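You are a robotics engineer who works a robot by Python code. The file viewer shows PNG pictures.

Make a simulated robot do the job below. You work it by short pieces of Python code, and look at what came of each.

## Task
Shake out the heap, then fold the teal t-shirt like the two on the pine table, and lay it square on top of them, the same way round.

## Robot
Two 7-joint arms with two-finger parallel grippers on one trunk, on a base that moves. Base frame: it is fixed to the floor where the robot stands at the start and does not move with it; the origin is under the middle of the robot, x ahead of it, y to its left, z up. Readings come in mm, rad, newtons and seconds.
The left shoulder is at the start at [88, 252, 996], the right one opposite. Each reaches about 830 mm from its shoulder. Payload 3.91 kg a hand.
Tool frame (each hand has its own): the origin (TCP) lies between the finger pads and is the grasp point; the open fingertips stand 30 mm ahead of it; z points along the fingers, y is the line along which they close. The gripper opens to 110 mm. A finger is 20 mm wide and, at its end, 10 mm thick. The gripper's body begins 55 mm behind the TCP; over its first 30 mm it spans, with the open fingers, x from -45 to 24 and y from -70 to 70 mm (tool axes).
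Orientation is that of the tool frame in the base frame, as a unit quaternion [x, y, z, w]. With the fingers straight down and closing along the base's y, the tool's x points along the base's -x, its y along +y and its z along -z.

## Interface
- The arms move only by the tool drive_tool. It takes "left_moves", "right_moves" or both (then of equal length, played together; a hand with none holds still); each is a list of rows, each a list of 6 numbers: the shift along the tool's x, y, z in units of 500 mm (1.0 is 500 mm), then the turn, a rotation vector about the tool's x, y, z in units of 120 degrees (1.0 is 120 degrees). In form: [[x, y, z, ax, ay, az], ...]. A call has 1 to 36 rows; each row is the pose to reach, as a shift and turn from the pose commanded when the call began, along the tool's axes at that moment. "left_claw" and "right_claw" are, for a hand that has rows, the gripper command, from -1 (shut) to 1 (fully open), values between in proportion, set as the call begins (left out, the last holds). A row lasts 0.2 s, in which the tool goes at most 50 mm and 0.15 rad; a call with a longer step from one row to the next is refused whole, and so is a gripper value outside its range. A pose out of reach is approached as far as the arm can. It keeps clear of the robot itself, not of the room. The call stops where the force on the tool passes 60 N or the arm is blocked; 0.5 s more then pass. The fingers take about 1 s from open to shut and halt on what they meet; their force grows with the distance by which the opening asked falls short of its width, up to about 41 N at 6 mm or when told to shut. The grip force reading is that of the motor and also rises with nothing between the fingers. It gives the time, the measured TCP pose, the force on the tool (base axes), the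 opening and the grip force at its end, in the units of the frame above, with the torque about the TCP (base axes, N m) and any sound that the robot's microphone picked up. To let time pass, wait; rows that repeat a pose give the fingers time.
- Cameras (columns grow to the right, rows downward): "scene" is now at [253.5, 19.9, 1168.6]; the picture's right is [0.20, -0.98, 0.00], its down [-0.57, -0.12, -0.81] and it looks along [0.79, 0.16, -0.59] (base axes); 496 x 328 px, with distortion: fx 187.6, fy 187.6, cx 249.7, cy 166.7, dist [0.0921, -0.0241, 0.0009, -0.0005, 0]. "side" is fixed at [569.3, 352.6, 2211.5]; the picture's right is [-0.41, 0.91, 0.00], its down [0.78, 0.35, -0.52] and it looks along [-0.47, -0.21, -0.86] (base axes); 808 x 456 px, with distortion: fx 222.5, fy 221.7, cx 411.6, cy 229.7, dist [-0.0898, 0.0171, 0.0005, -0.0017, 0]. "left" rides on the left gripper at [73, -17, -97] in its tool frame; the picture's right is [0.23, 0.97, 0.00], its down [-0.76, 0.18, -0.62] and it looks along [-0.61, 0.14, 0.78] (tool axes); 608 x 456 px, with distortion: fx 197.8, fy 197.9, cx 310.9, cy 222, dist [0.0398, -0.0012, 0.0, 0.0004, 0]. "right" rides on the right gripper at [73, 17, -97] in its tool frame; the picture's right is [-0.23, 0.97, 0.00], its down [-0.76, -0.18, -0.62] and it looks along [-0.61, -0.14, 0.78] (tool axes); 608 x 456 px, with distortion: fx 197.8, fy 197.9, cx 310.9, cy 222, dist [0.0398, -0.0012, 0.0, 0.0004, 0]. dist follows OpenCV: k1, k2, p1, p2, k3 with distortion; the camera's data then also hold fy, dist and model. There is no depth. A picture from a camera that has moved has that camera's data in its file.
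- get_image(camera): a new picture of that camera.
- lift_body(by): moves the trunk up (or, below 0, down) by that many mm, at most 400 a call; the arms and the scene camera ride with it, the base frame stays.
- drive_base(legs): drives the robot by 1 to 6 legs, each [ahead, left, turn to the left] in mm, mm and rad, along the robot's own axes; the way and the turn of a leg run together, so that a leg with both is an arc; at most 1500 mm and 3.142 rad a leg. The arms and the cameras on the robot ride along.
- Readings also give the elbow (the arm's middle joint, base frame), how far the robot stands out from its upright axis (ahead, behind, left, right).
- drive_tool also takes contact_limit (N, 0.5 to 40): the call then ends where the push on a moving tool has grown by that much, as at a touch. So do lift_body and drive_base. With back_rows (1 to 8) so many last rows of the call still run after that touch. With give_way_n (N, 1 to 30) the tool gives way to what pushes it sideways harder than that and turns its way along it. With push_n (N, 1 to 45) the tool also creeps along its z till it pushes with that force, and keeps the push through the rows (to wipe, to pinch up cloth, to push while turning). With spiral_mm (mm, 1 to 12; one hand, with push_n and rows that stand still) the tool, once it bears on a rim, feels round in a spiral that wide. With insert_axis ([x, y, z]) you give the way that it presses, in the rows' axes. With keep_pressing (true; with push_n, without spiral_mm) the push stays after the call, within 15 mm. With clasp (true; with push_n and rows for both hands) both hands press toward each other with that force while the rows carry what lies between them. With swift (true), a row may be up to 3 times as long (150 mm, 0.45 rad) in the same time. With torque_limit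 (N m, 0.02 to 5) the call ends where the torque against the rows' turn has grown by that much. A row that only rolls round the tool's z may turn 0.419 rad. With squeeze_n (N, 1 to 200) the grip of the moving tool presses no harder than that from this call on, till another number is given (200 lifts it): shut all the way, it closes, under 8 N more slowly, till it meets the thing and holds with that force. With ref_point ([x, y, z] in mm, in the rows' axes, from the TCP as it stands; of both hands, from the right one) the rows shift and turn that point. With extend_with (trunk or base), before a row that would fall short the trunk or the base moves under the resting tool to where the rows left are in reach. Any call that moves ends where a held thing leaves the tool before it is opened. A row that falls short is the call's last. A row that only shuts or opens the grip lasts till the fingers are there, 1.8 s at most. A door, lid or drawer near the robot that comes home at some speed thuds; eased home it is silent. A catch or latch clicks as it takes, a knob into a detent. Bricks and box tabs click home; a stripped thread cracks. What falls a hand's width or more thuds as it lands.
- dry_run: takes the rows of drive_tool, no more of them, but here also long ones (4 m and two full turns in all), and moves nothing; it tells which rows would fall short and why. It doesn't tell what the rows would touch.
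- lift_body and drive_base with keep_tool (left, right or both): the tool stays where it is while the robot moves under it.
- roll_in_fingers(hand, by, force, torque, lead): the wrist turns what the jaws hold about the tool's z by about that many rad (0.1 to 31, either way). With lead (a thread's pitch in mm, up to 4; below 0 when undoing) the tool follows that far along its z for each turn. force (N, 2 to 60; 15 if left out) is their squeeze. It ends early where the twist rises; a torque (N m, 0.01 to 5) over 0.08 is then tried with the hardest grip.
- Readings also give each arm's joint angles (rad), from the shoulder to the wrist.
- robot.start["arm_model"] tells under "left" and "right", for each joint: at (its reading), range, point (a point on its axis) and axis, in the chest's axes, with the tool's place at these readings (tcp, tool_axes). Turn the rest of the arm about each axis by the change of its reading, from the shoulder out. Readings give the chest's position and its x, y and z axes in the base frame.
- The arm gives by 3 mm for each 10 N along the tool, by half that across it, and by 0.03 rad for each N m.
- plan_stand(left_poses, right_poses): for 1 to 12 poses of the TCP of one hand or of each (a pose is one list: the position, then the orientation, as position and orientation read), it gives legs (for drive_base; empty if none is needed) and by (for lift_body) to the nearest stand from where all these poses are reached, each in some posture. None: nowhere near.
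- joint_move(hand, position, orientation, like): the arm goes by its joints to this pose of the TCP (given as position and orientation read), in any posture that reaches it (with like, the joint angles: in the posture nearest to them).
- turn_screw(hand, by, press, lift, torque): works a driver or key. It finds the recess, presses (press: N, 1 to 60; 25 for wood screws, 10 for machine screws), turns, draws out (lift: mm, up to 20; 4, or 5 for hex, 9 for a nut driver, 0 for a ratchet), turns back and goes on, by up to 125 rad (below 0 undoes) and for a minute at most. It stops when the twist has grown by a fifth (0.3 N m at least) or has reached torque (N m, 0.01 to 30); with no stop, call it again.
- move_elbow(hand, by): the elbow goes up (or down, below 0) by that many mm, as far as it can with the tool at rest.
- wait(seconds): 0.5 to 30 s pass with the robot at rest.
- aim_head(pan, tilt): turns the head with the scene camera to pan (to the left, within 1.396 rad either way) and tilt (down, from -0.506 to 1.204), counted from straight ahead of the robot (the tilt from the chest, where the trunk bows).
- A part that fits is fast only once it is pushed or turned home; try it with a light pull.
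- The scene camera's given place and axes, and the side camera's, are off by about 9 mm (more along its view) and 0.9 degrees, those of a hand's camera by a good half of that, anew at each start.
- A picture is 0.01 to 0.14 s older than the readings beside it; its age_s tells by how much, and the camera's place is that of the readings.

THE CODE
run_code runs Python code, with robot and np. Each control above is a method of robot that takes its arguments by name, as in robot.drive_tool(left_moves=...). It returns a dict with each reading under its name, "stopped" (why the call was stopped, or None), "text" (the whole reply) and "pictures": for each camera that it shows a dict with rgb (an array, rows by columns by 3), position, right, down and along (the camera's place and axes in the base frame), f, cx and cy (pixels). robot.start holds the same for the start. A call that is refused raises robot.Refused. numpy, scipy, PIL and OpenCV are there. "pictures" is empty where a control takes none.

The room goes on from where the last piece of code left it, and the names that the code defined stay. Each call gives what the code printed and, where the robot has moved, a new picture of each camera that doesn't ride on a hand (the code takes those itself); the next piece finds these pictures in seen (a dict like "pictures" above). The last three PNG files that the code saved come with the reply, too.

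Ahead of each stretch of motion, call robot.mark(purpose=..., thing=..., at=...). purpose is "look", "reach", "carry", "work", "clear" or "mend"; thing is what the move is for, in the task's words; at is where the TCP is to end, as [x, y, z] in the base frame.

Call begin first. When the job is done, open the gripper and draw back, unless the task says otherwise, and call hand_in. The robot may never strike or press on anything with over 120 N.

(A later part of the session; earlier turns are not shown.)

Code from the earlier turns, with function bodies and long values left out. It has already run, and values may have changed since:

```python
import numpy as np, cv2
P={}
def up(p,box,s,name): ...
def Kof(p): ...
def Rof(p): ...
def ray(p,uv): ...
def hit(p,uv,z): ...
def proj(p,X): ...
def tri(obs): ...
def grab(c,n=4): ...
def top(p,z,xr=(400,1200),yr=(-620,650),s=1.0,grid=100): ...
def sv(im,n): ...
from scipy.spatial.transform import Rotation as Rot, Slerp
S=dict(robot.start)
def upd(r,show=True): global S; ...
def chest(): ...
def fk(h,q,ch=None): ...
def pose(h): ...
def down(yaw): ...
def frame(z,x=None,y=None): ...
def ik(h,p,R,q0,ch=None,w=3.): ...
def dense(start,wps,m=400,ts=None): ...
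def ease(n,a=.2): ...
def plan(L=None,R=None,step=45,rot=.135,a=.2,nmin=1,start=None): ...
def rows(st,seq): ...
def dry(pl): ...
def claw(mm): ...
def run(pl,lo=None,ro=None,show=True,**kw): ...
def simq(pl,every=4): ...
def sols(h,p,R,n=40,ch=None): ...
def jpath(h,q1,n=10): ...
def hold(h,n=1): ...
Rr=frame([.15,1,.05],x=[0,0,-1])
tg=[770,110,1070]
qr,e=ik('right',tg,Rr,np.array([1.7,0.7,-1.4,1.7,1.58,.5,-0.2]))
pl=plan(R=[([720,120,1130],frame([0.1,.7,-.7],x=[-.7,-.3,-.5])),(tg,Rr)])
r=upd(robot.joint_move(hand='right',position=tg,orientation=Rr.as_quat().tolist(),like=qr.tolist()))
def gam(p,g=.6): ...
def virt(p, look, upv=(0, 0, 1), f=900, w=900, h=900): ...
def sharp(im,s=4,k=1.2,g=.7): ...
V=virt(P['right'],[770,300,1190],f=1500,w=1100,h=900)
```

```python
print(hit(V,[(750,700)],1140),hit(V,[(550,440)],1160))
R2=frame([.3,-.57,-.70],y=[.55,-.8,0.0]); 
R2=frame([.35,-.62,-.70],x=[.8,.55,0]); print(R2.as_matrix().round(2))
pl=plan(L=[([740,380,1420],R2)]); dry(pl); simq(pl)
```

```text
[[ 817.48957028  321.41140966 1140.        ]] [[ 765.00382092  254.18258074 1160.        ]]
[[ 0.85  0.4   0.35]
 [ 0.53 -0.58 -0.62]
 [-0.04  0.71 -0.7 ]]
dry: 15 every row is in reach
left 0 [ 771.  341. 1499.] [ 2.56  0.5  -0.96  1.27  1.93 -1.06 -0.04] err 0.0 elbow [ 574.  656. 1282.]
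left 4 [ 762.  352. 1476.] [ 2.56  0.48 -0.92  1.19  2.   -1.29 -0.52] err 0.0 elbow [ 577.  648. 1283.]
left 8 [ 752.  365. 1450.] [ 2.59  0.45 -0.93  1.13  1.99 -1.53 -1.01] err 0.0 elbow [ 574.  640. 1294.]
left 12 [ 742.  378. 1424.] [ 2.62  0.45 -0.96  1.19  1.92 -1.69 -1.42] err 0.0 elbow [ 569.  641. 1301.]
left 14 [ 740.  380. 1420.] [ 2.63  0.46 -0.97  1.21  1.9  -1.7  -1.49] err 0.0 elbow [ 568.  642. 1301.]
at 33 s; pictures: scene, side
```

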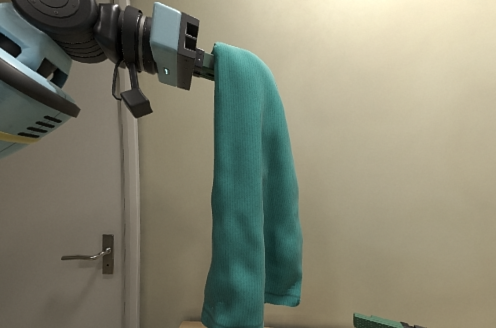

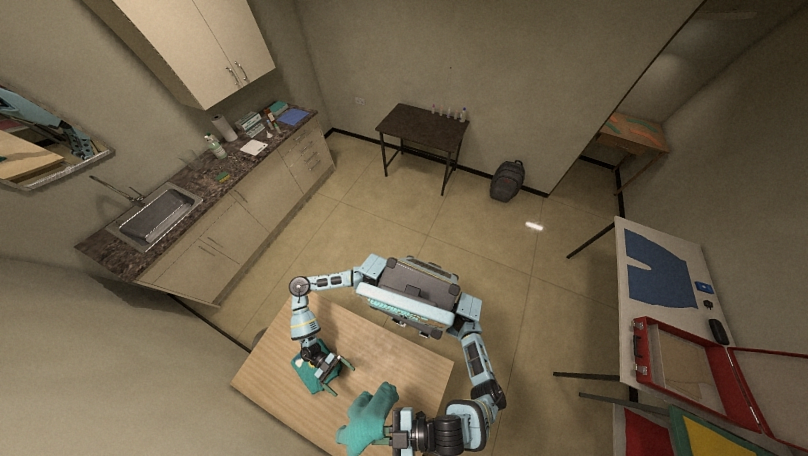

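```python
c=np.array([760,370,1480.])
pl=plan(L=[(c,R2)])
seq=[(c+[0,0,dz],R2) for dz in(-110,-110,0,0,-110,-110,0,0,-110,-110,0,0)]
pl['left']+=seq
r=dry(pl)
if 'every row' in r['text']:
    robot.mark(purpose='work',thing='shake out the heap (teal t-shirt)',at=c.tolist())
    run(pl,swift=True)
    P['right']=grab('right',6); P['scene']=grab('scene'); P['left']=grab('left')
    V=virt(P['right'],[770,340,1190],f=1000,w=1000,h=900); sv(sharp(V['rgb'],6),'a.png')
    up(gam(P['scene'],.8),(100,0,400,328),3,'b.png'); up(gam(P['left']),(0,0,608,330),2,'c.png')
```

```text
dry: 27 every row is in reach
t 40.9 stopped None
  left [759.8, 371.0, 1479.7] [0.884 0.263 0.089 0.377] F [0.4, 0.2, -1.8] open 5.4 grip 41.2
  right [770.4, 110.9, 1070.0] [-0.451  0.524  0.471  0.548] F [-0.7, -2.4, 4.3] open 110.0 grip 0.1
at 42 s; pictures: scene, side, a.png, b.png, c.png
```

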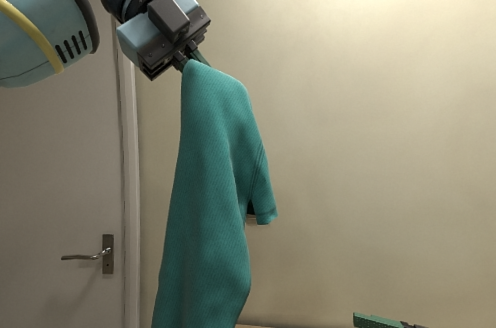

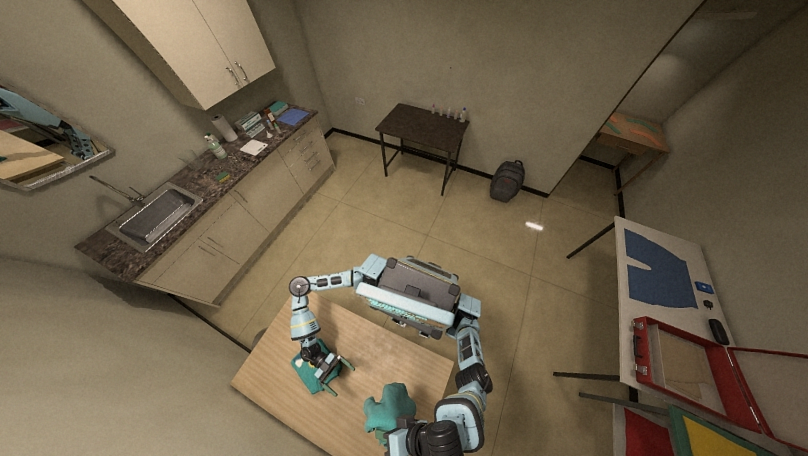

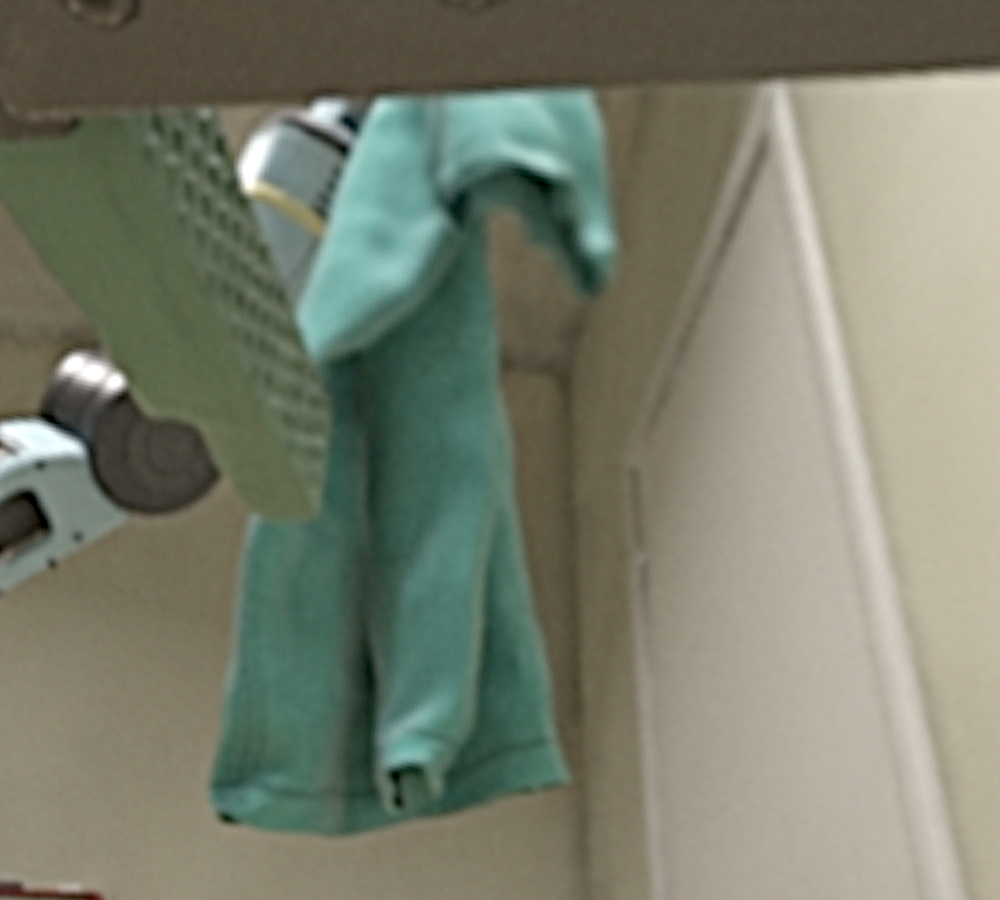

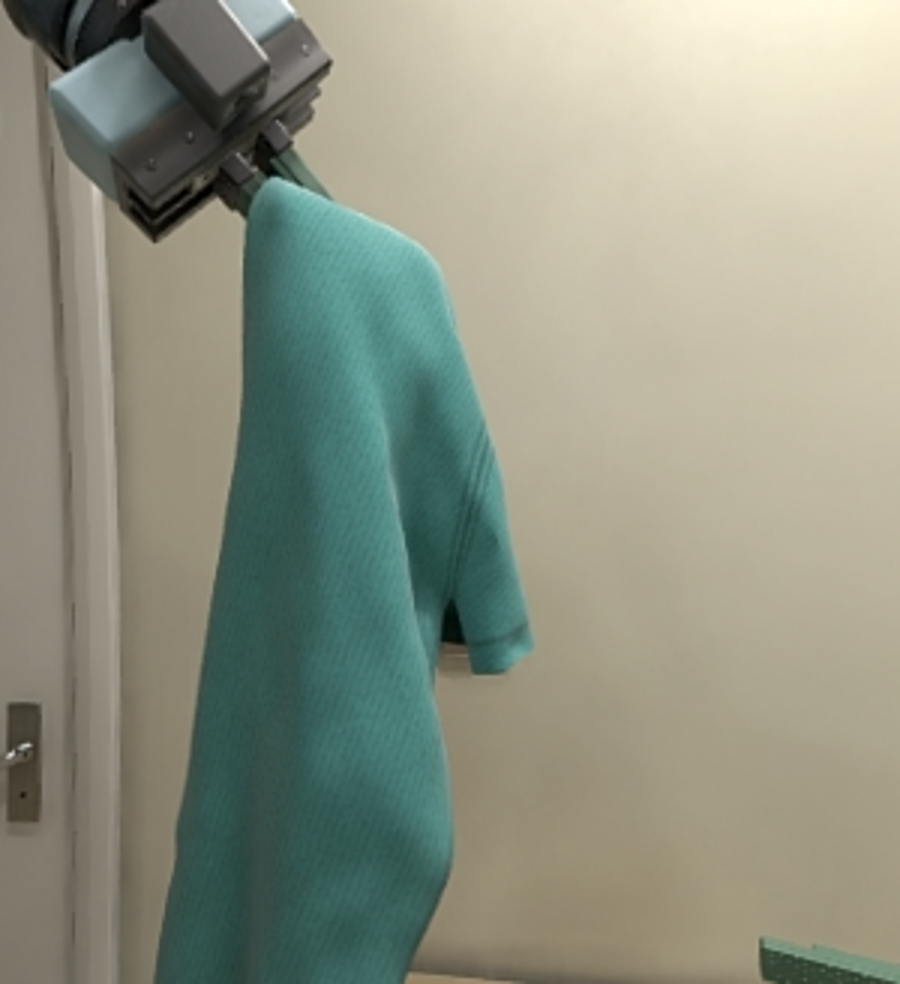

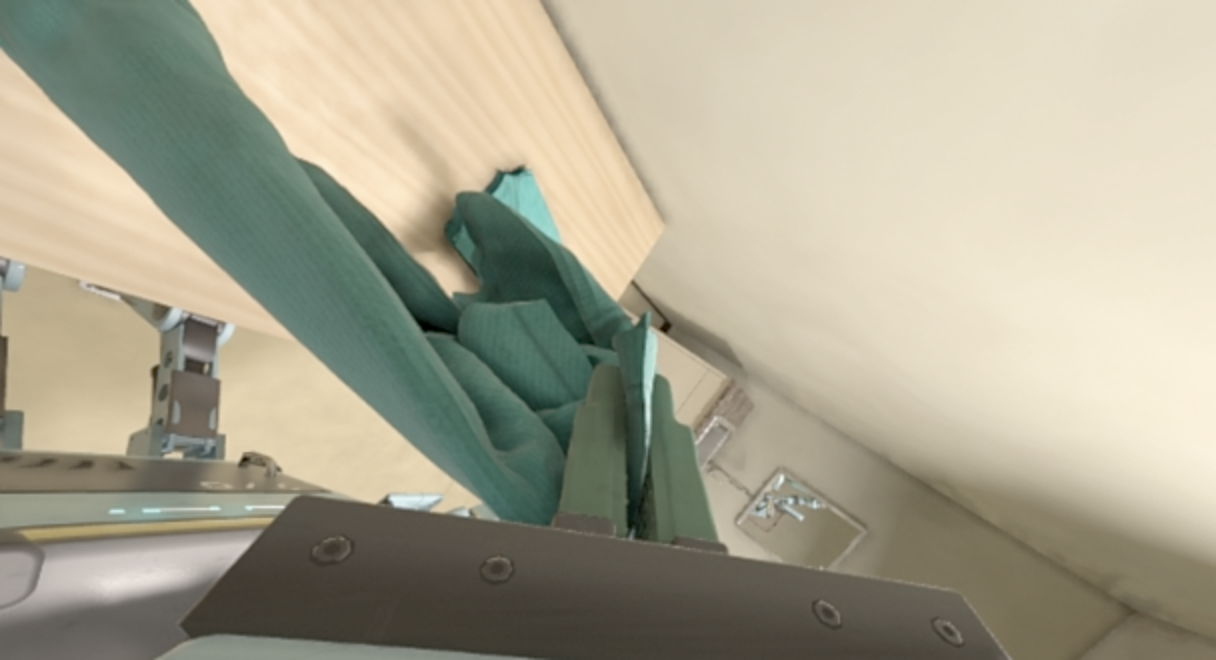

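```python
robot.mark(purpose='look',thing='hem of the teal t-shirt',at=S['right_position'])
Psc_up=P['scene']
upd(robot.aim_head(pan=0.05,tilt=0.5),False)
P['scene']=grab('scene',6); P['right']=grab('right',10); P['side']=grab('side')
Vs=virt(P['scene'],[760,360,1130],f=900,w=900,h=900); sv(sharp(Vs['rgb'],4,.8),'b.png')
V=virt(P['right'],[770,340,1080],f=1800,w=1000,h=700); sv(sharp(V['rgb'],10),'a.png')
up(P['side'],(340,366,450,456),8,'c.png')
```

```text
at 43 s; pictures: scene, side, b.png, a.png, c.png
```

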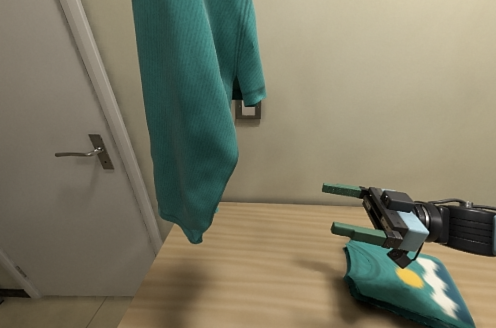

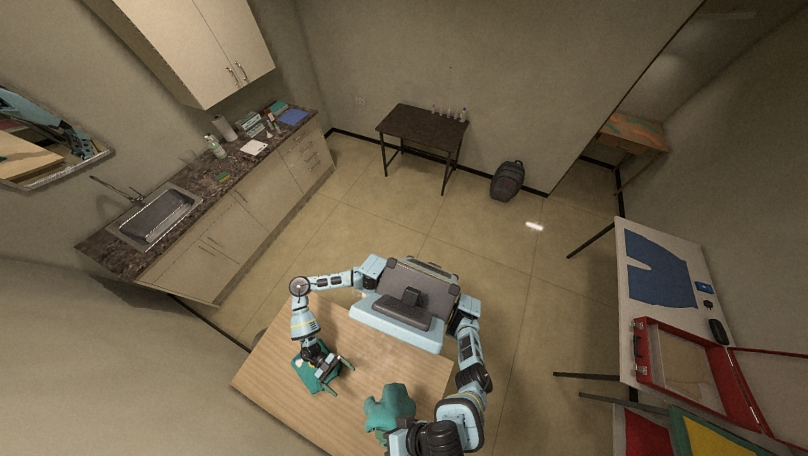

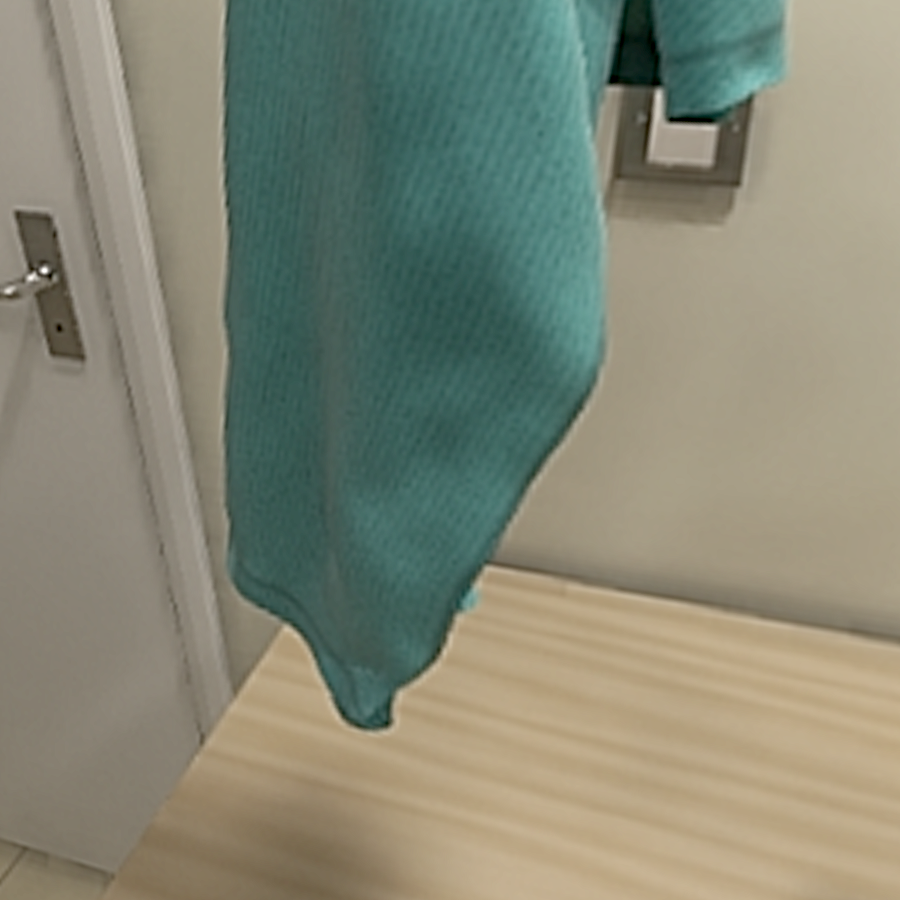

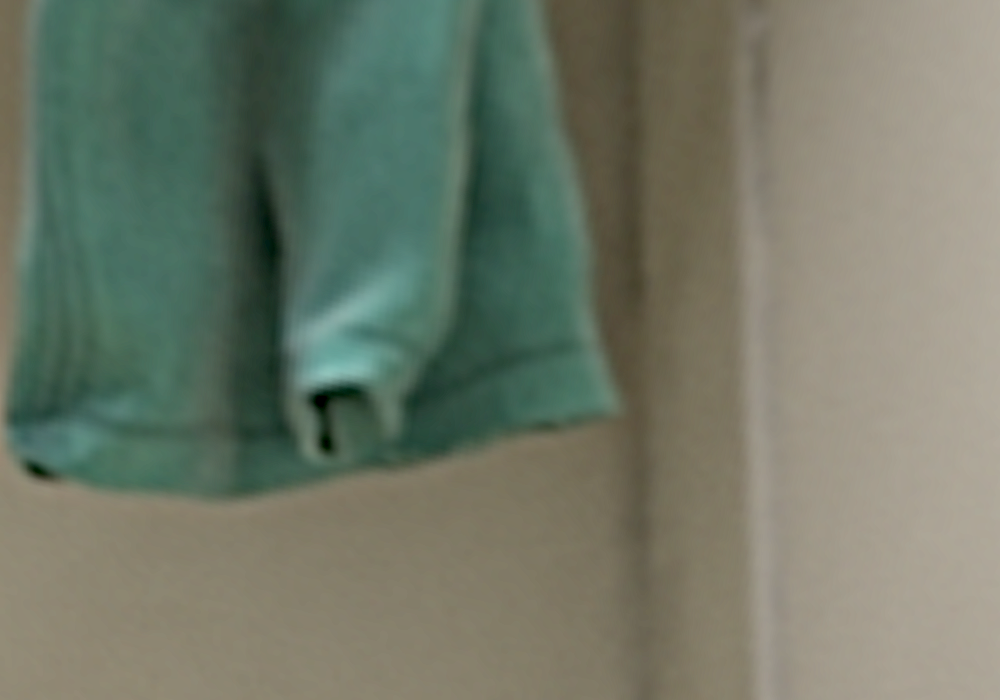

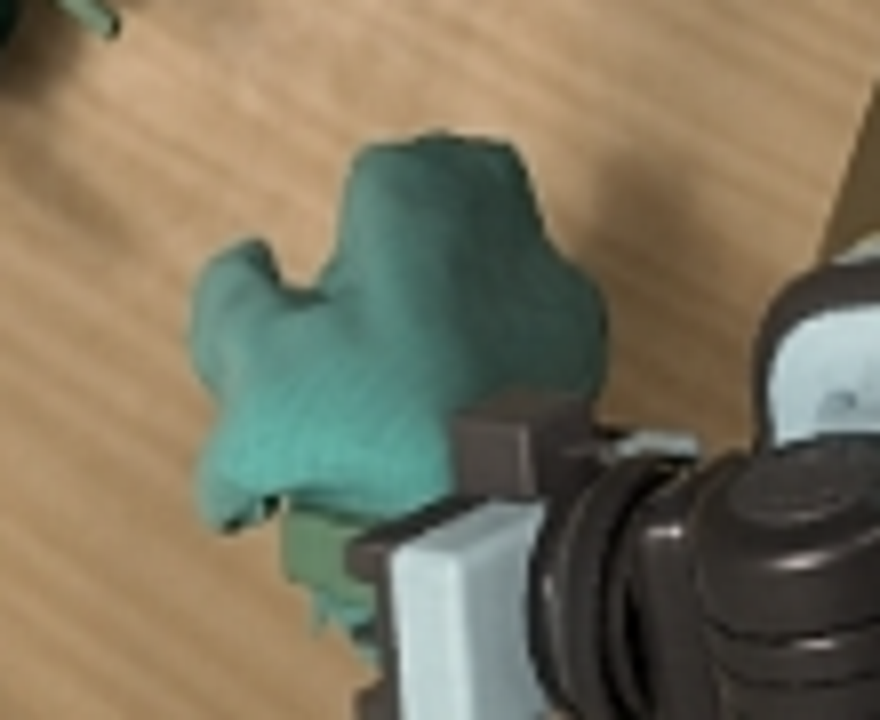

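```python
for a,b in [((372,725),(30,470)),((472,600),(340,400)),((235,580),(620,415)),((235,580),(230,495)),((300,630),(230,495))]:
    print(a,b,tri([(Vs,a),(V,b)]))
def epi(pa,uv,pb,im,ds=(150,700),col=(255,0,0)):
    d=ray(pa,[uv])[0]; X=np.array(pa['position'])+np.linspace(*ds,60)[:,None]*d
    for u in proj(pb,X): cv2.circle(im,(int(u[0]),int(u[1])),2,col,-1)
im=sharp(Vs['rgb'],4,.8).copy()
for uv,col in (((30,470),(255,0,0)),((340,400),(0,0,255)),((620,415),(255,255,0)),((230,495),(255,0,255))): epi(V,uv,Vs,im,col=col)
sv(im,'a.png')
```

```text
(372, 725) (30, 470) (array([ 681. ,  364.8, 1059.7]), [1.6, 1.6])
(472, 600) (340, 400) (array([ 741.2,  345. , 1071.5]), [0.6, 0.6])
(235, 580) (620, 415) (array([ 780.1,  451.4, 1069.2]), [38.1, 38.1])
(235, 580) (230, 495) (array([ 718.4,  441. , 1073.1]), [3.4, 3.4])
(300, 630) (230, 495) (array([ 716.1,  409.5, 1063.4]), [2.2, 2.2])
at 43 s; pictures: a.png
```

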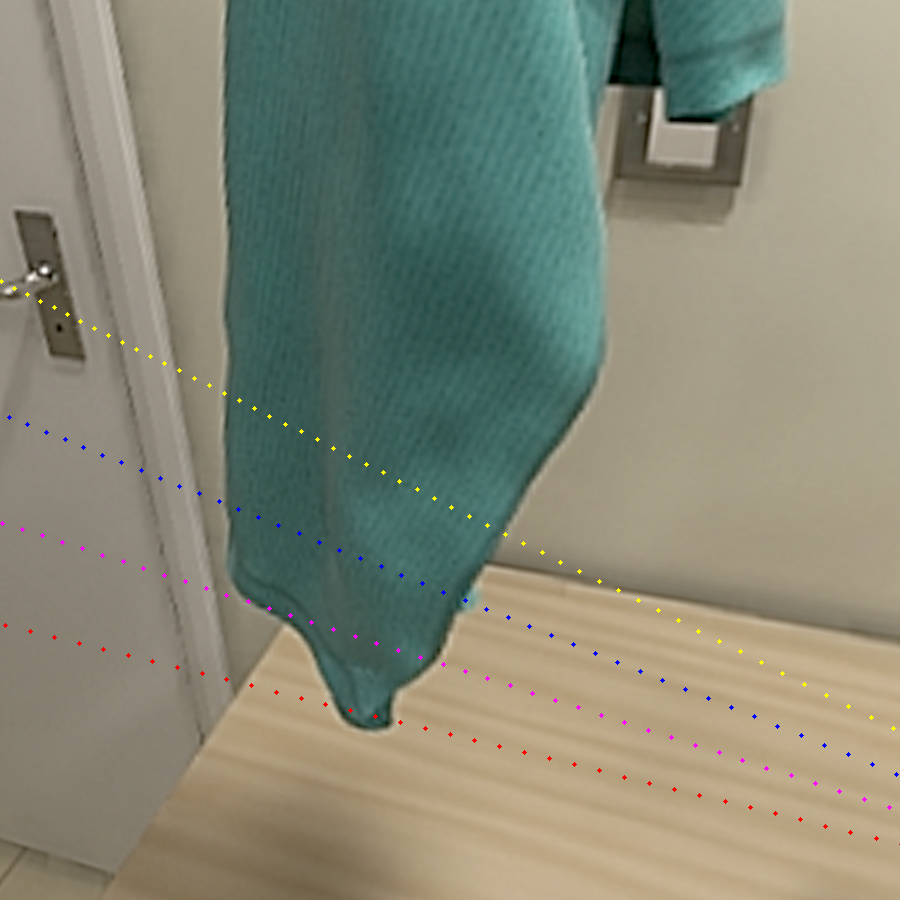

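```python
def dirv(head,pitch): 
    h,p=np.radians([head,pitch]); return np.array([np.cos(p)*np.cos(h),np.cos(p)*np.sin(h),np.sin(p)])
zA=dirv(70,22); RA=frame(zA,x=[0,0,-1]); A=np.array([682,366,1076.])
pre=A-95*zA
pl=plan(R=[(pre,RA)]); r=dry(plan(R=[(pre,RA),(A,RA)])); simq(plan(R=[(pre,RA),(A,RA)]))
if 'every row' in r['text']:
    robot.mark(purpose='reach',thing='hem corner of the teal t-shirt',at=A.tolist())
    run(pl,ro=70)
    P['scene']=grab('scene',4); P['right']=grab('right',8)
    V=virt(P['right'],[700,370,1100],f=600,w=1000,h=800); sv(sharp(V['rgb'],4),'a.png')
```

```text
dry: 10 every row is in reach
right 0 [ 759.  118. 1066.] [ 2.38  1.01 -2.18  1.88  0.62  0.74  0.91] err 0.0 elbow [ 509. -255. 1166.]
right 4 [ 660.  234. 1041.] [ 1.82  0.91 -1.78  2.27  1.47  0.51 -0.29] err 0.1 elbow [ 535. -231. 1059.]
right 8 [ 677.  358. 1071.] [ 1.8   0.48 -1.7   2.1   1.95  0.64 -0.77] err 0.0 elbow [ 613. -114. 1038.]
right 9 [ 682.  366. 1076.] [ 1.81  0.45 -1.69  2.08  1.97  0.63 -0.78] err 0.0 elbow [ 617. -106. 1041.]
t 45.0 stopped None
  left [759.3, 369.8, 1480.3] [0.884 0.263 0.089 0.377] F [0.0, -0.3, -1.2] open 5.4 grip 41.3
  right [651.4, 283.7, 1041.0] [-0.318  0.456  0.478  0.681] F [-0.3, -2.0, 3.7] open 70.0 grip 0.1
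at 46 s; pictures: scene, side, a.png
```

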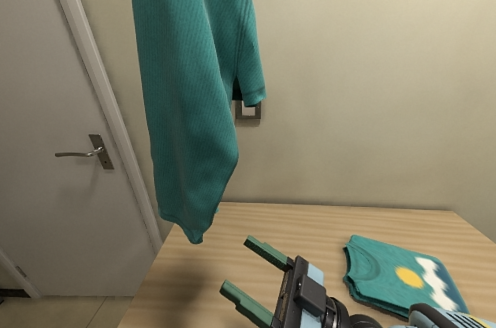

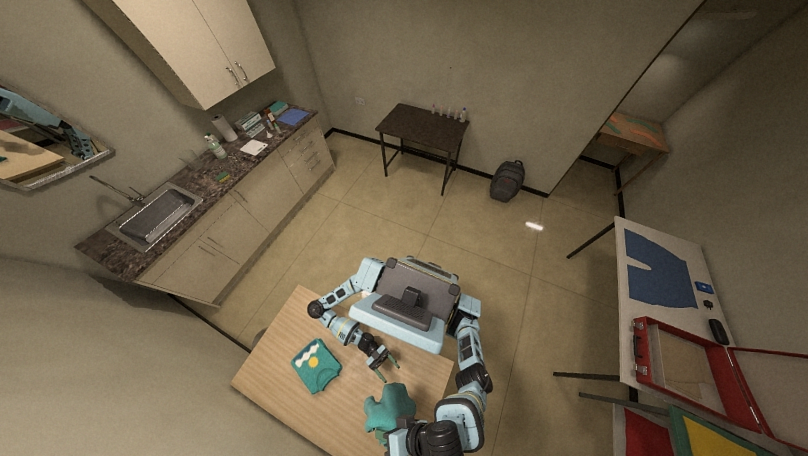

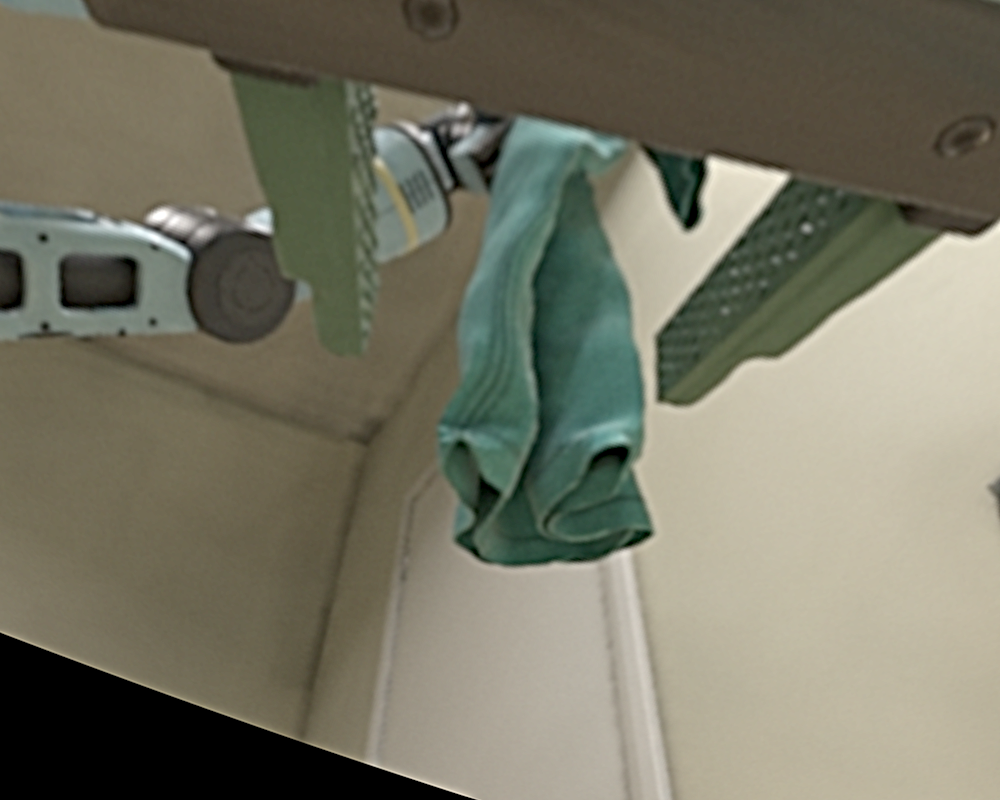

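```python
print(S['right_joint angles'])
print(tri([(Vs,(372,725)),(V,(452,462))]),tri([(Vs,(392,712)),(V,(462,442))]),tri([(Vs,(472,600)),(V,(612,448))]))
V2=virt(P['right'],[700,370,1075],f=1500,w=1000,h=800); im=sharp(V2['rgb'],8).copy()
for X,col in ((A,(255,0,0)),(A+30*zA,(255,0,255)),([681,365,1060],(255,255,0))):
    u=proj(V2,X)[0]; cv2.circle(im,(int(u[0]),int(u[1])),5,col,-1)
sv(im,'a.png')
```

```text
[1.593, 0.728, -1.611, 2.243, 1.663, 0.539, -0.637]
(array([ 679.9,  365.3, 1057.9]), [0.6, 0.6]) (array([ 681.6,  359.4, 1063.5]), [2.1, 2.1]) (array([ 734.9,  346. , 1075.8]), [3.1, 3.1])
at 46 s; pictures: a.png
```

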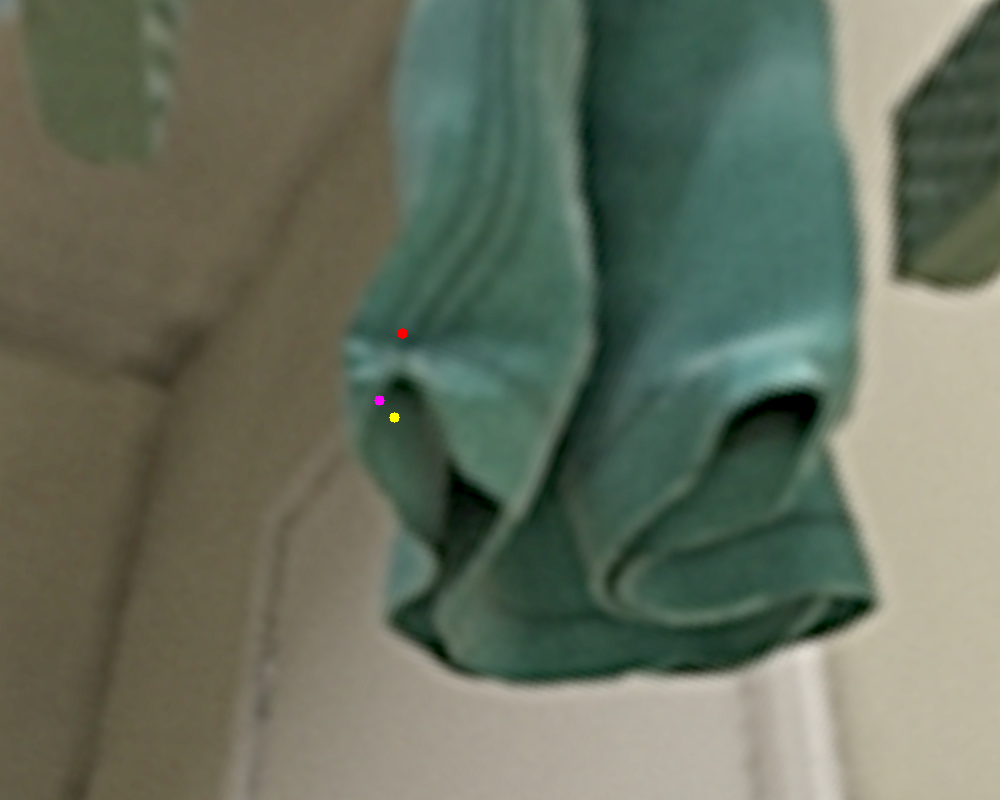

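```python
A=np.array([686,362,1077.])
robot.mark(purpose='reach',thing='hem corner of the teal t-shirt',at=A.tolist())
run(plan(R=[(A,RA)],step=30),ro=56)
P['right']=grab('right',3); V2=virt(P['right'],A,f=900,w=800,h=700); sv(sharp(V2['rgb'],5),'a.png')
```

```text
t 46.9 stopped None
  left [759.6, 369.9, 1480.1] [0.884 0.263 0.089 0.377] F [0.2, 0.1, -1.1] open 5.4 grip 41.0
  right [686.5, 361.6, 1077.0] [-0.321  0.458  0.476  0.679] F [-0.3, -2.5, 4.7] open 56.0 grip 0.0
at 47 s; pictures: scene, side, a.png
```

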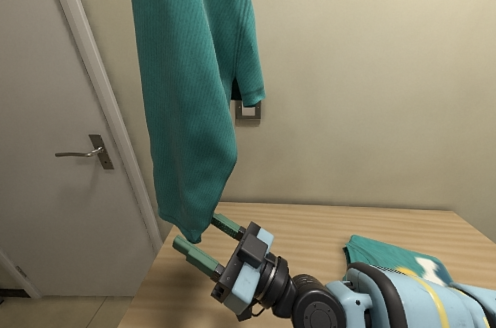

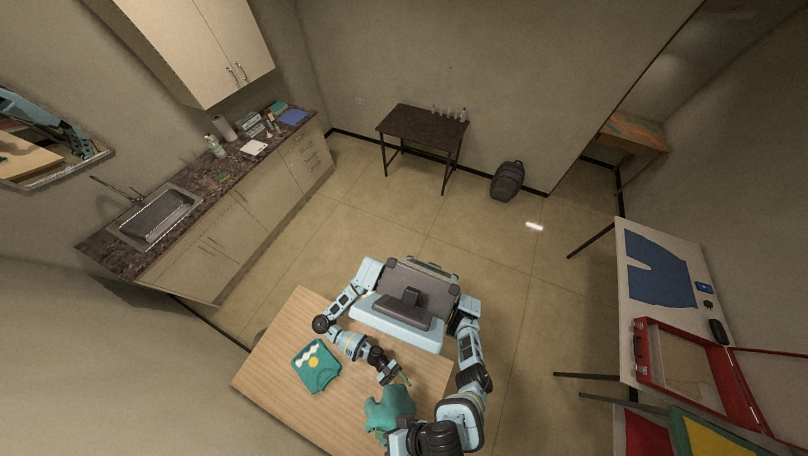

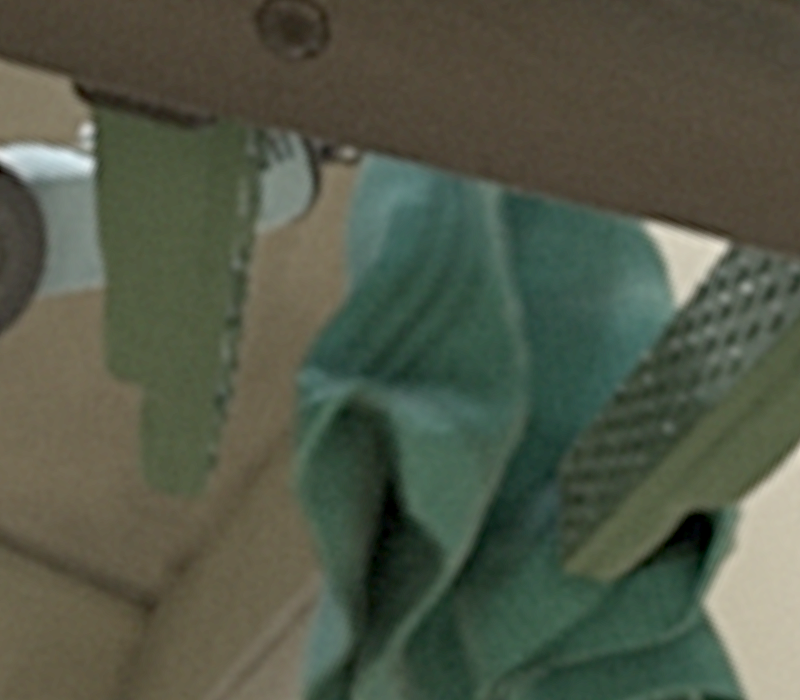

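```python
r=upd(robot.drive_tool(right_moves=[[0]*6],right_claw=-1))
P['right']=grab('right',3); V2=virt(P['right'],A,f=900,w=800,h=700); sv(sharp(V2['rgb'],5),'a.png')
def rollz(R,d): return R*Rot.from_euler('z',d,degrees=True)
Rw=[([700,300,1170],rollz(frame(dirv(70,8),x=[0,0,-1]),-55)),([730,250,1290],rollz(frame(dirv(70,-8),x=[0,0,-1]),-120)),([760,240,1400],frame(dirv(70,-25),x=[0,0,1]))]
Lw=[([770,480,1420],R2),([780,540,1290],frame(dirv(-62,-40),x=[.6,.5,-.3])),([780,540,1150],frame(dirv(-62,-35),x=[.3,.3,-.8]))]
pl=plan(L=Lw,R=Rw); dry(pl); simq(pl)
```

```text
t 48.9 stopped None
  left [759.6, 370.0, 1480.1] [0.884 0.263 0.089 0.377] F [0.0, 0.1, -1.0] open 5.4 grip 40.2
  right [686.5, 361.6, 1076.8] [-0.321  0.458  0.476  0.679] F [-0.3, -2.4, 4.6] open 2.6 grip 40.7
dry: 30 every row is in reach
left 0 [ 760.  372. 1480.] [ 2.8   0.25 -1.02  0.73  1.87 -1.79 -1.69] err 0.0 elbow [ 549.  576. 1354.]
left 4 [ 763.  408. 1467.] [ 2.76  0.35 -1.01  0.82  1.88 -1.81 -1.7 ] err 0.0 elbow [ 552.  607. 1340.]
left 8 [ 768.  466. 1434.] [ 2.66  0.52 -0.99  0.98  1.91 -1.82 -1.72] err 0.0 elbow [ 555.  660. 1306.]
left 12 [ 774.  506. 1386.] [ 2.54  0.68 -0.96  1.17  1.95 -1.76 -1.64] err 0.0 elbow [ 551.  708. 1262.]
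left 16 [ 779.  535. 1322.] [ 2.37  0.86 -0.95  1.38  1.99 -1.64 -1.52] err 0.0 elbow [ 536.  753. 1210.]
left 20 [ 780.  540. 1256.] [ 2.21  1.   -0.96  1.57  2.03 -1.46 -1.32] err 0.0 elbow [ 512.  784. 1168.]
left 24 [ 780.  540. 1188.] [ 2.06  1.12 -1.    1.73  2.05 -1.26 -1.07] err 0.0 elbow [ 482.  806. 1137.]
left 28 [ 780.  540. 1152.] [ 1.98  1.18 -1.03  1.8   2.05 -1.15 -0.96] err 0.0 elbow [ 467.  815. 1124.]
left 29 [ 780.  540. 1150.] [ 1.97  1.18 -1.04  1.8   2.05 -1.14 -0.96] err 0.0 elbow [ 466.  816. 1124.]
right 0 [ 687.  361. 1078.] [ 1.71  0.48 -1.57  2.07  1.96  0.52 -0.83] err 0.0 elbow [ 606. -113. 1015.]
right 4 [ 689.  342. 1102.] [ 1.88  0.55 -1.64  2.13  2.08  0.5  -1.05] err 0.0 elbow [ 609. -136. 1067.]
right 8 [ 697.  310. 1153.] [ 2.28  0.66 -1.82  2.21  2.29  0.47 -1.43] err 0.0 elbow [ 591. -167. 1176.]
right 12 [ 708.  281. 1206.] [ 2.57  0.73 -1.9   2.17  2.23  0.26 -1.64] err 0.0 elbow [ 552. -189. 1243.]
right 16 [ 723.  257. 1263.] [ 2.57  0.79 -1.67  2.04  2.05 -0.16 -1.88] err 0.0 elbow [ 539. -204. 1242.]
right 20 [ 737.  246. 1318.] [ 2.52  0.73 -1.41  1.83  2.12 -0.55 -2.43] err 0.0 elbow [ 553. -187. 1243.]
right 24 [ 752.  241. 1372.] [ 2.56  0.6  -1.28  1.55  2.17 -0.91 -2.98] err 0.0 elbow [ 567. -150. 1268.]
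right 28 [ 760.  240. 1399.] [ 2.25  0.28 -0.59  1.48  1.57 -1.47 -2.99] err 20.5 elbow [ 629.  -63. 1207.]
right 29 [ 760.  240. 1400.] [ 2.26  0.28 -0.6   1.48  1.57 -1.47 -2.99] err 22.8 elbow [ 628.  -64. 1209.]
at 49 s; pictures: scene, side, a.png
```

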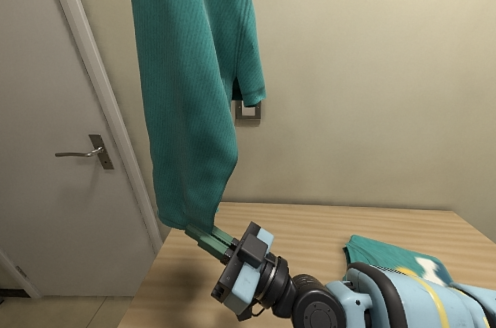

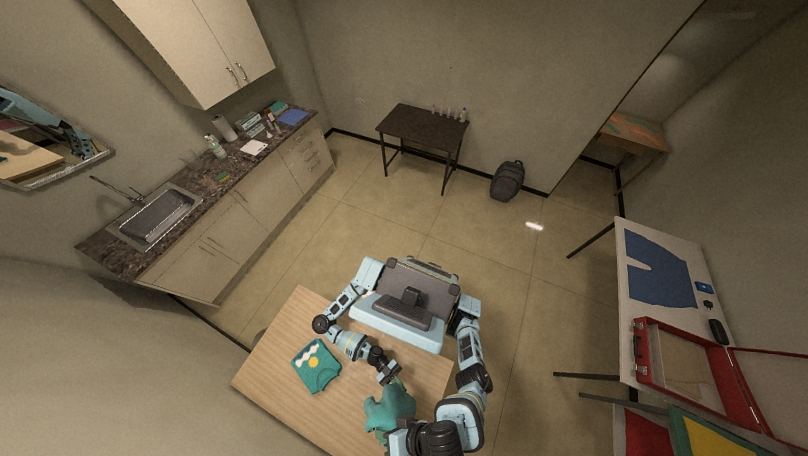

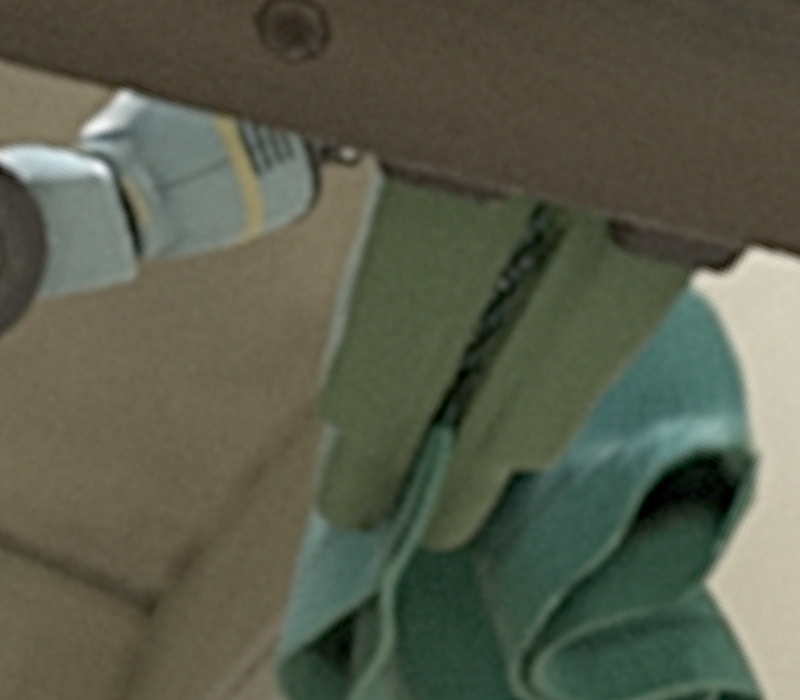

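```python
Rw=[([735,260,1160],rollz(frame(dirv(92,10),x=[0,0,-1]),-50)),([765,215,1280],rollz(frame(dirv(98,-8),x=[0,0,-1]),-115)),([770,230,1400],frame(dirv(88,-25),x=[0,0,1]))]
Lw=[([770,460,1420],R2),([780,530,1300],frame(dirv(-62,-40),x=[.6,.5,-.3])),([780,540,1160],frame(dirv(-62,-35),x=[.3,.3,-.8]))]
pl=plan(L=Lw,R=Rw); dry(pl); simq({'right':pl['right']},3)
print([round(np.linalg.norm(a[0]-b[0])) for a,b in zip(pl['left'],pl['right'])])
```

```text
dry: 30 every row is in reach
right 0 [ 687.  360. 1078.] [ 1.71  0.48 -1.57  2.07  1.94  0.51 -0.81] err 0.0 elbow [ 605. -114. 1014.]
right 3 [ 698.  336. 1093.] [ 1.77  0.56 -1.55  2.05  1.69  0.41 -0.63] err 0.0 elbow [ 599. -140. 1035.]
right 6 [ 720.  290. 1127.] [ 2.11  0.68 -1.78  1.98  1.15  0.51 -0.16] err 0.0 elbow [ 592. -174. 1128.]
right 9 [ 737.  257. 1166.] [ 2.39  0.7  -1.96  1.85  0.8   0.67  0.02] err 0.0 elbow [ 576. -180. 1199.]
right 12 [ 750.  235. 1206.] [ 2.52  0.69 -1.99  1.72  0.58  0.8  -0.04] err 0.0 elbow [ 566. -179. 1231.]
right 15 [ 760.  220. 1246.] [ 2.62  0.67 -1.99  1.59  0.41  0.9  -0.15] err 0.0 elbow [ 557. -173. 1257.]
right 18 [ 766.  215. 1288.] [ 2.7   0.63 -1.96  1.47  0.25  0.98 -0.31] err 0.0 elbow [ 551. -161. 1282.]
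right 21 [ 768.  216. 1329.] [ 2.77  0.56 -1.92  1.33  0.11  1.07 -0.49] err 0.0 elbow [ 547. -141. 1307.]
right 24 [ 770.  222. 1370.] [ 2.83  0.49 -1.88  1.2  -0.02  1.14 -0.69] err 0.0 elbow [ 541. -119. 1329.]
right 27 [ 770.  228. 1395.] [ 2.87  0.44 -1.86  1.12 -0.1   1.16 -0.82] err 0.0 elbow [ 537. -104. 1342.]
right 29 [ 770.  230. 1400.] [ 2.88  0.43 -1.85  1.11 -0.11  1.17 -0.84] err 0.0 elbow [ 536. -100. 1345.]
[408, 403, 396, 386, 374, 363, 352, 343, 335, 327, 320, 316, 313, 312, 312, 313, 315, 316, 316, 319, 324, 331, 340, 351, 362, 372, 381, 387, 391, 392]
at 49 s; pictures: scene, side
```

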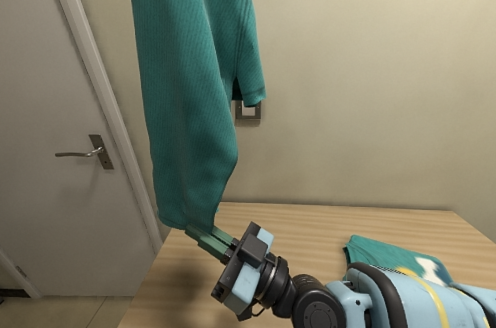

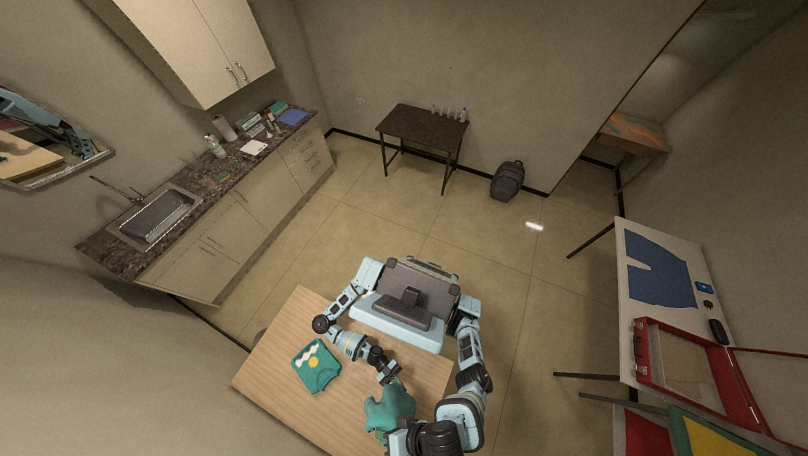

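```python
Rw[-1]=([765,265,1410],frame(dirv(88,-25),x=[0,0,1]))
pl=plan(L=Lw,R=Rw); r=dry(pl)
if 'every row' in r['text']:
    robot.mark(purpose='work',thing='shake out the heap (teal t-shirt)',at=Rw[-1][0])
    run(pl); print(S['right_joint angles'],S['left_joint angles'])
    P['scene']=grab('scene',4); up(gam(P['scene'],.8),(0,0,496,328),3,'a.png')
    P['left']=grab('left',2); P['right']=grab('right',2); sv(np.hstack([gam(P['left'])['rgb'],gam(P['right'])['rgb']]),'b.png')
```

```text
dry: 30 every row is in reach
t 55.8 stopped None
  left [780.1, 540.7, 1160.3] [ 0.633  0.621 -0.131  0.442] F [0.3, 0.2, -0.9] open 5.2 grip 40.7
  right [765.3, 266.9, 1410.3] [ 0.609  0.585  0.386 -0.37 ] F [-0.7, -1.9, 3.0] open 2.6 grip 41.3
[2.747, 0.363, -1.548, 1.052, -0.412, 1.18, -0.651] [1.988, 1.169, -1.016, 1.785, 2.051, -1.173, -0.942]
at 57 s; pictures: scene, side, a.png, b.png
```

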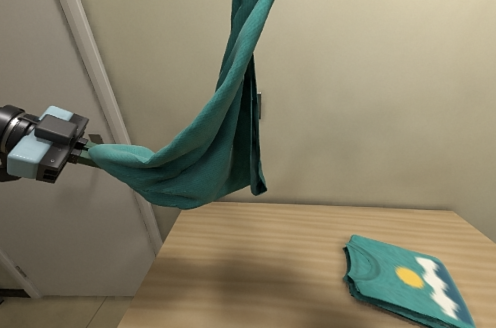

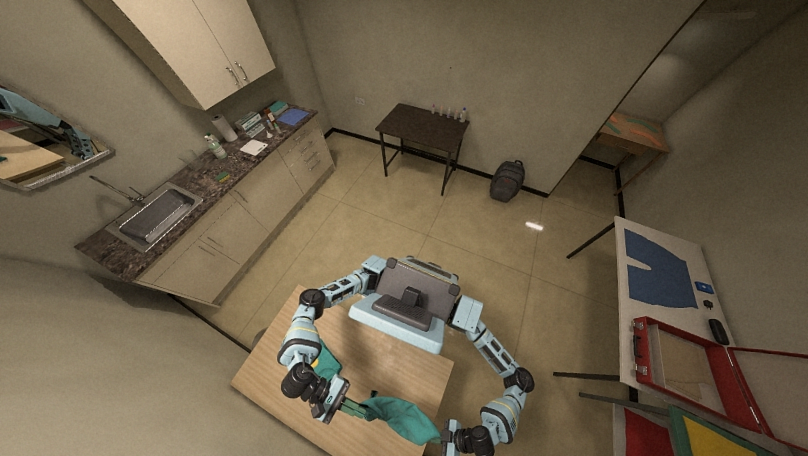

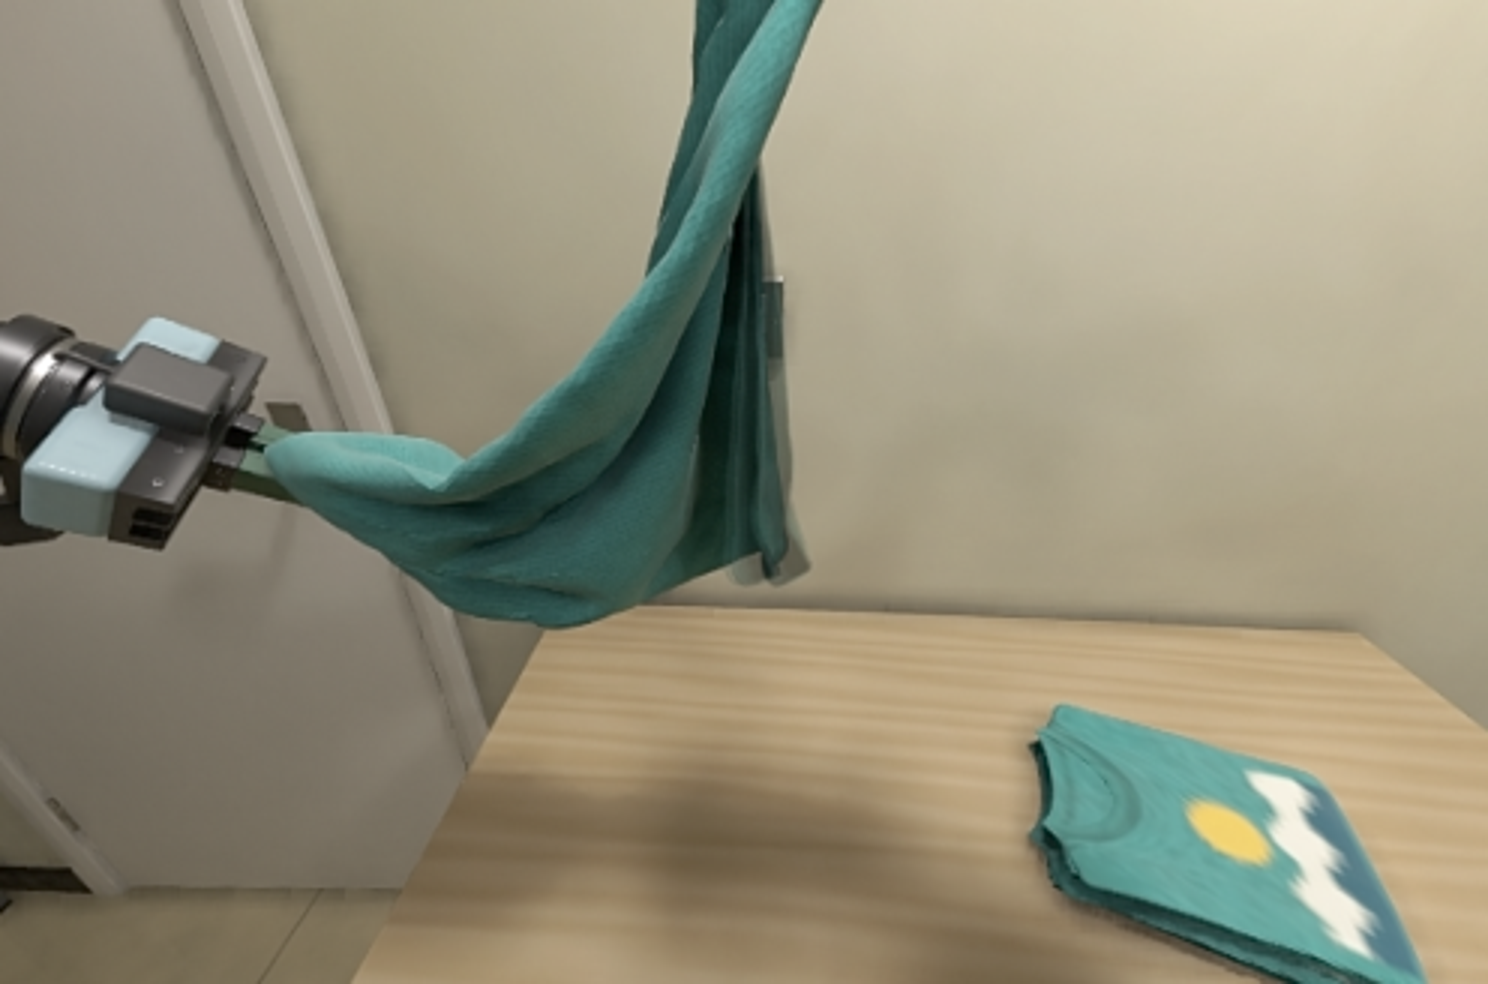

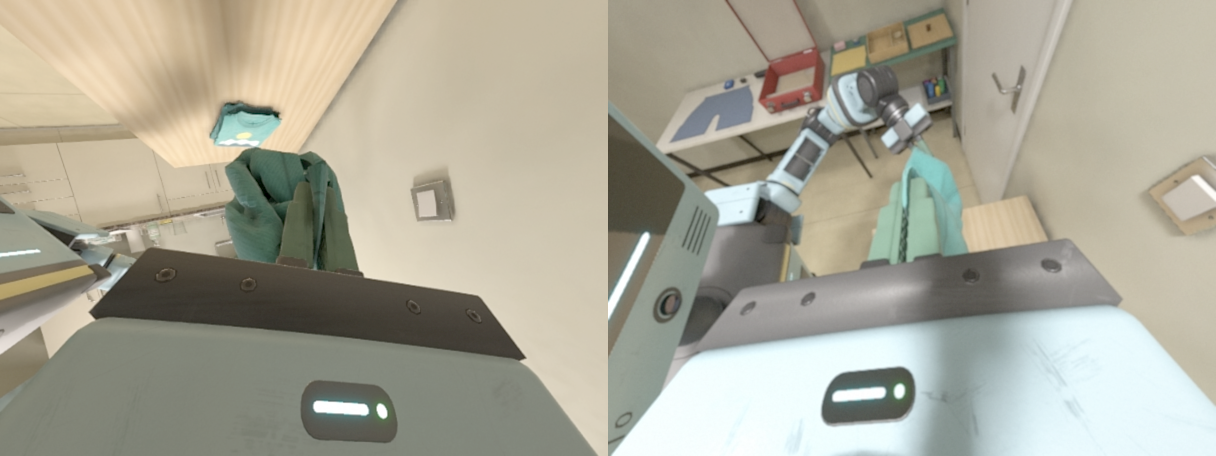

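```python
RLp=frame(dirv(-70,0),x=[0,0,-1])
pl=plan(L=[([770,575,1150],pose('left')[1]),([745,560,1060],RLp)],step=25); r=dry(pl)
robot.mark(purpose='reach',thing='other hem corner of the teal t-shirt',at=[745,560,1060])
upd(robot.drive_tool(left_moves=[[0]*6],left_claw=claw(80)),False)
run(pl)
def look2(c,tgt,f=700,n=3):
    P[c]=grab(c,n); v=virt(P[c],tgt,f=f,w=800,h=1000); return v
Vs=look2('scene',[770,300,1130]); Vl=look2('left',[770,300,1130])
sv(np.hstack([sharp(Vs['rgb'],3,.6),sharp(Vl['rgb'],3,.6)]),'a.png')
```

```text
dry: 9 every row is in reach
t 60.4 stopped None
  left [745.1, 560.1, 1059.6] [ 0.407  0.579 -0.407  0.578] F [0.8, -0.4, -0.5] open 80.1 grip 0.1
  right [765.4, 266.7, 1410.2] [ 0.608  0.585  0.386 -0.371] F [-1.0, -1.9, 3.3] open 2.6 grip 41.4
at 62 s; pictures: scene, side, a.png
```

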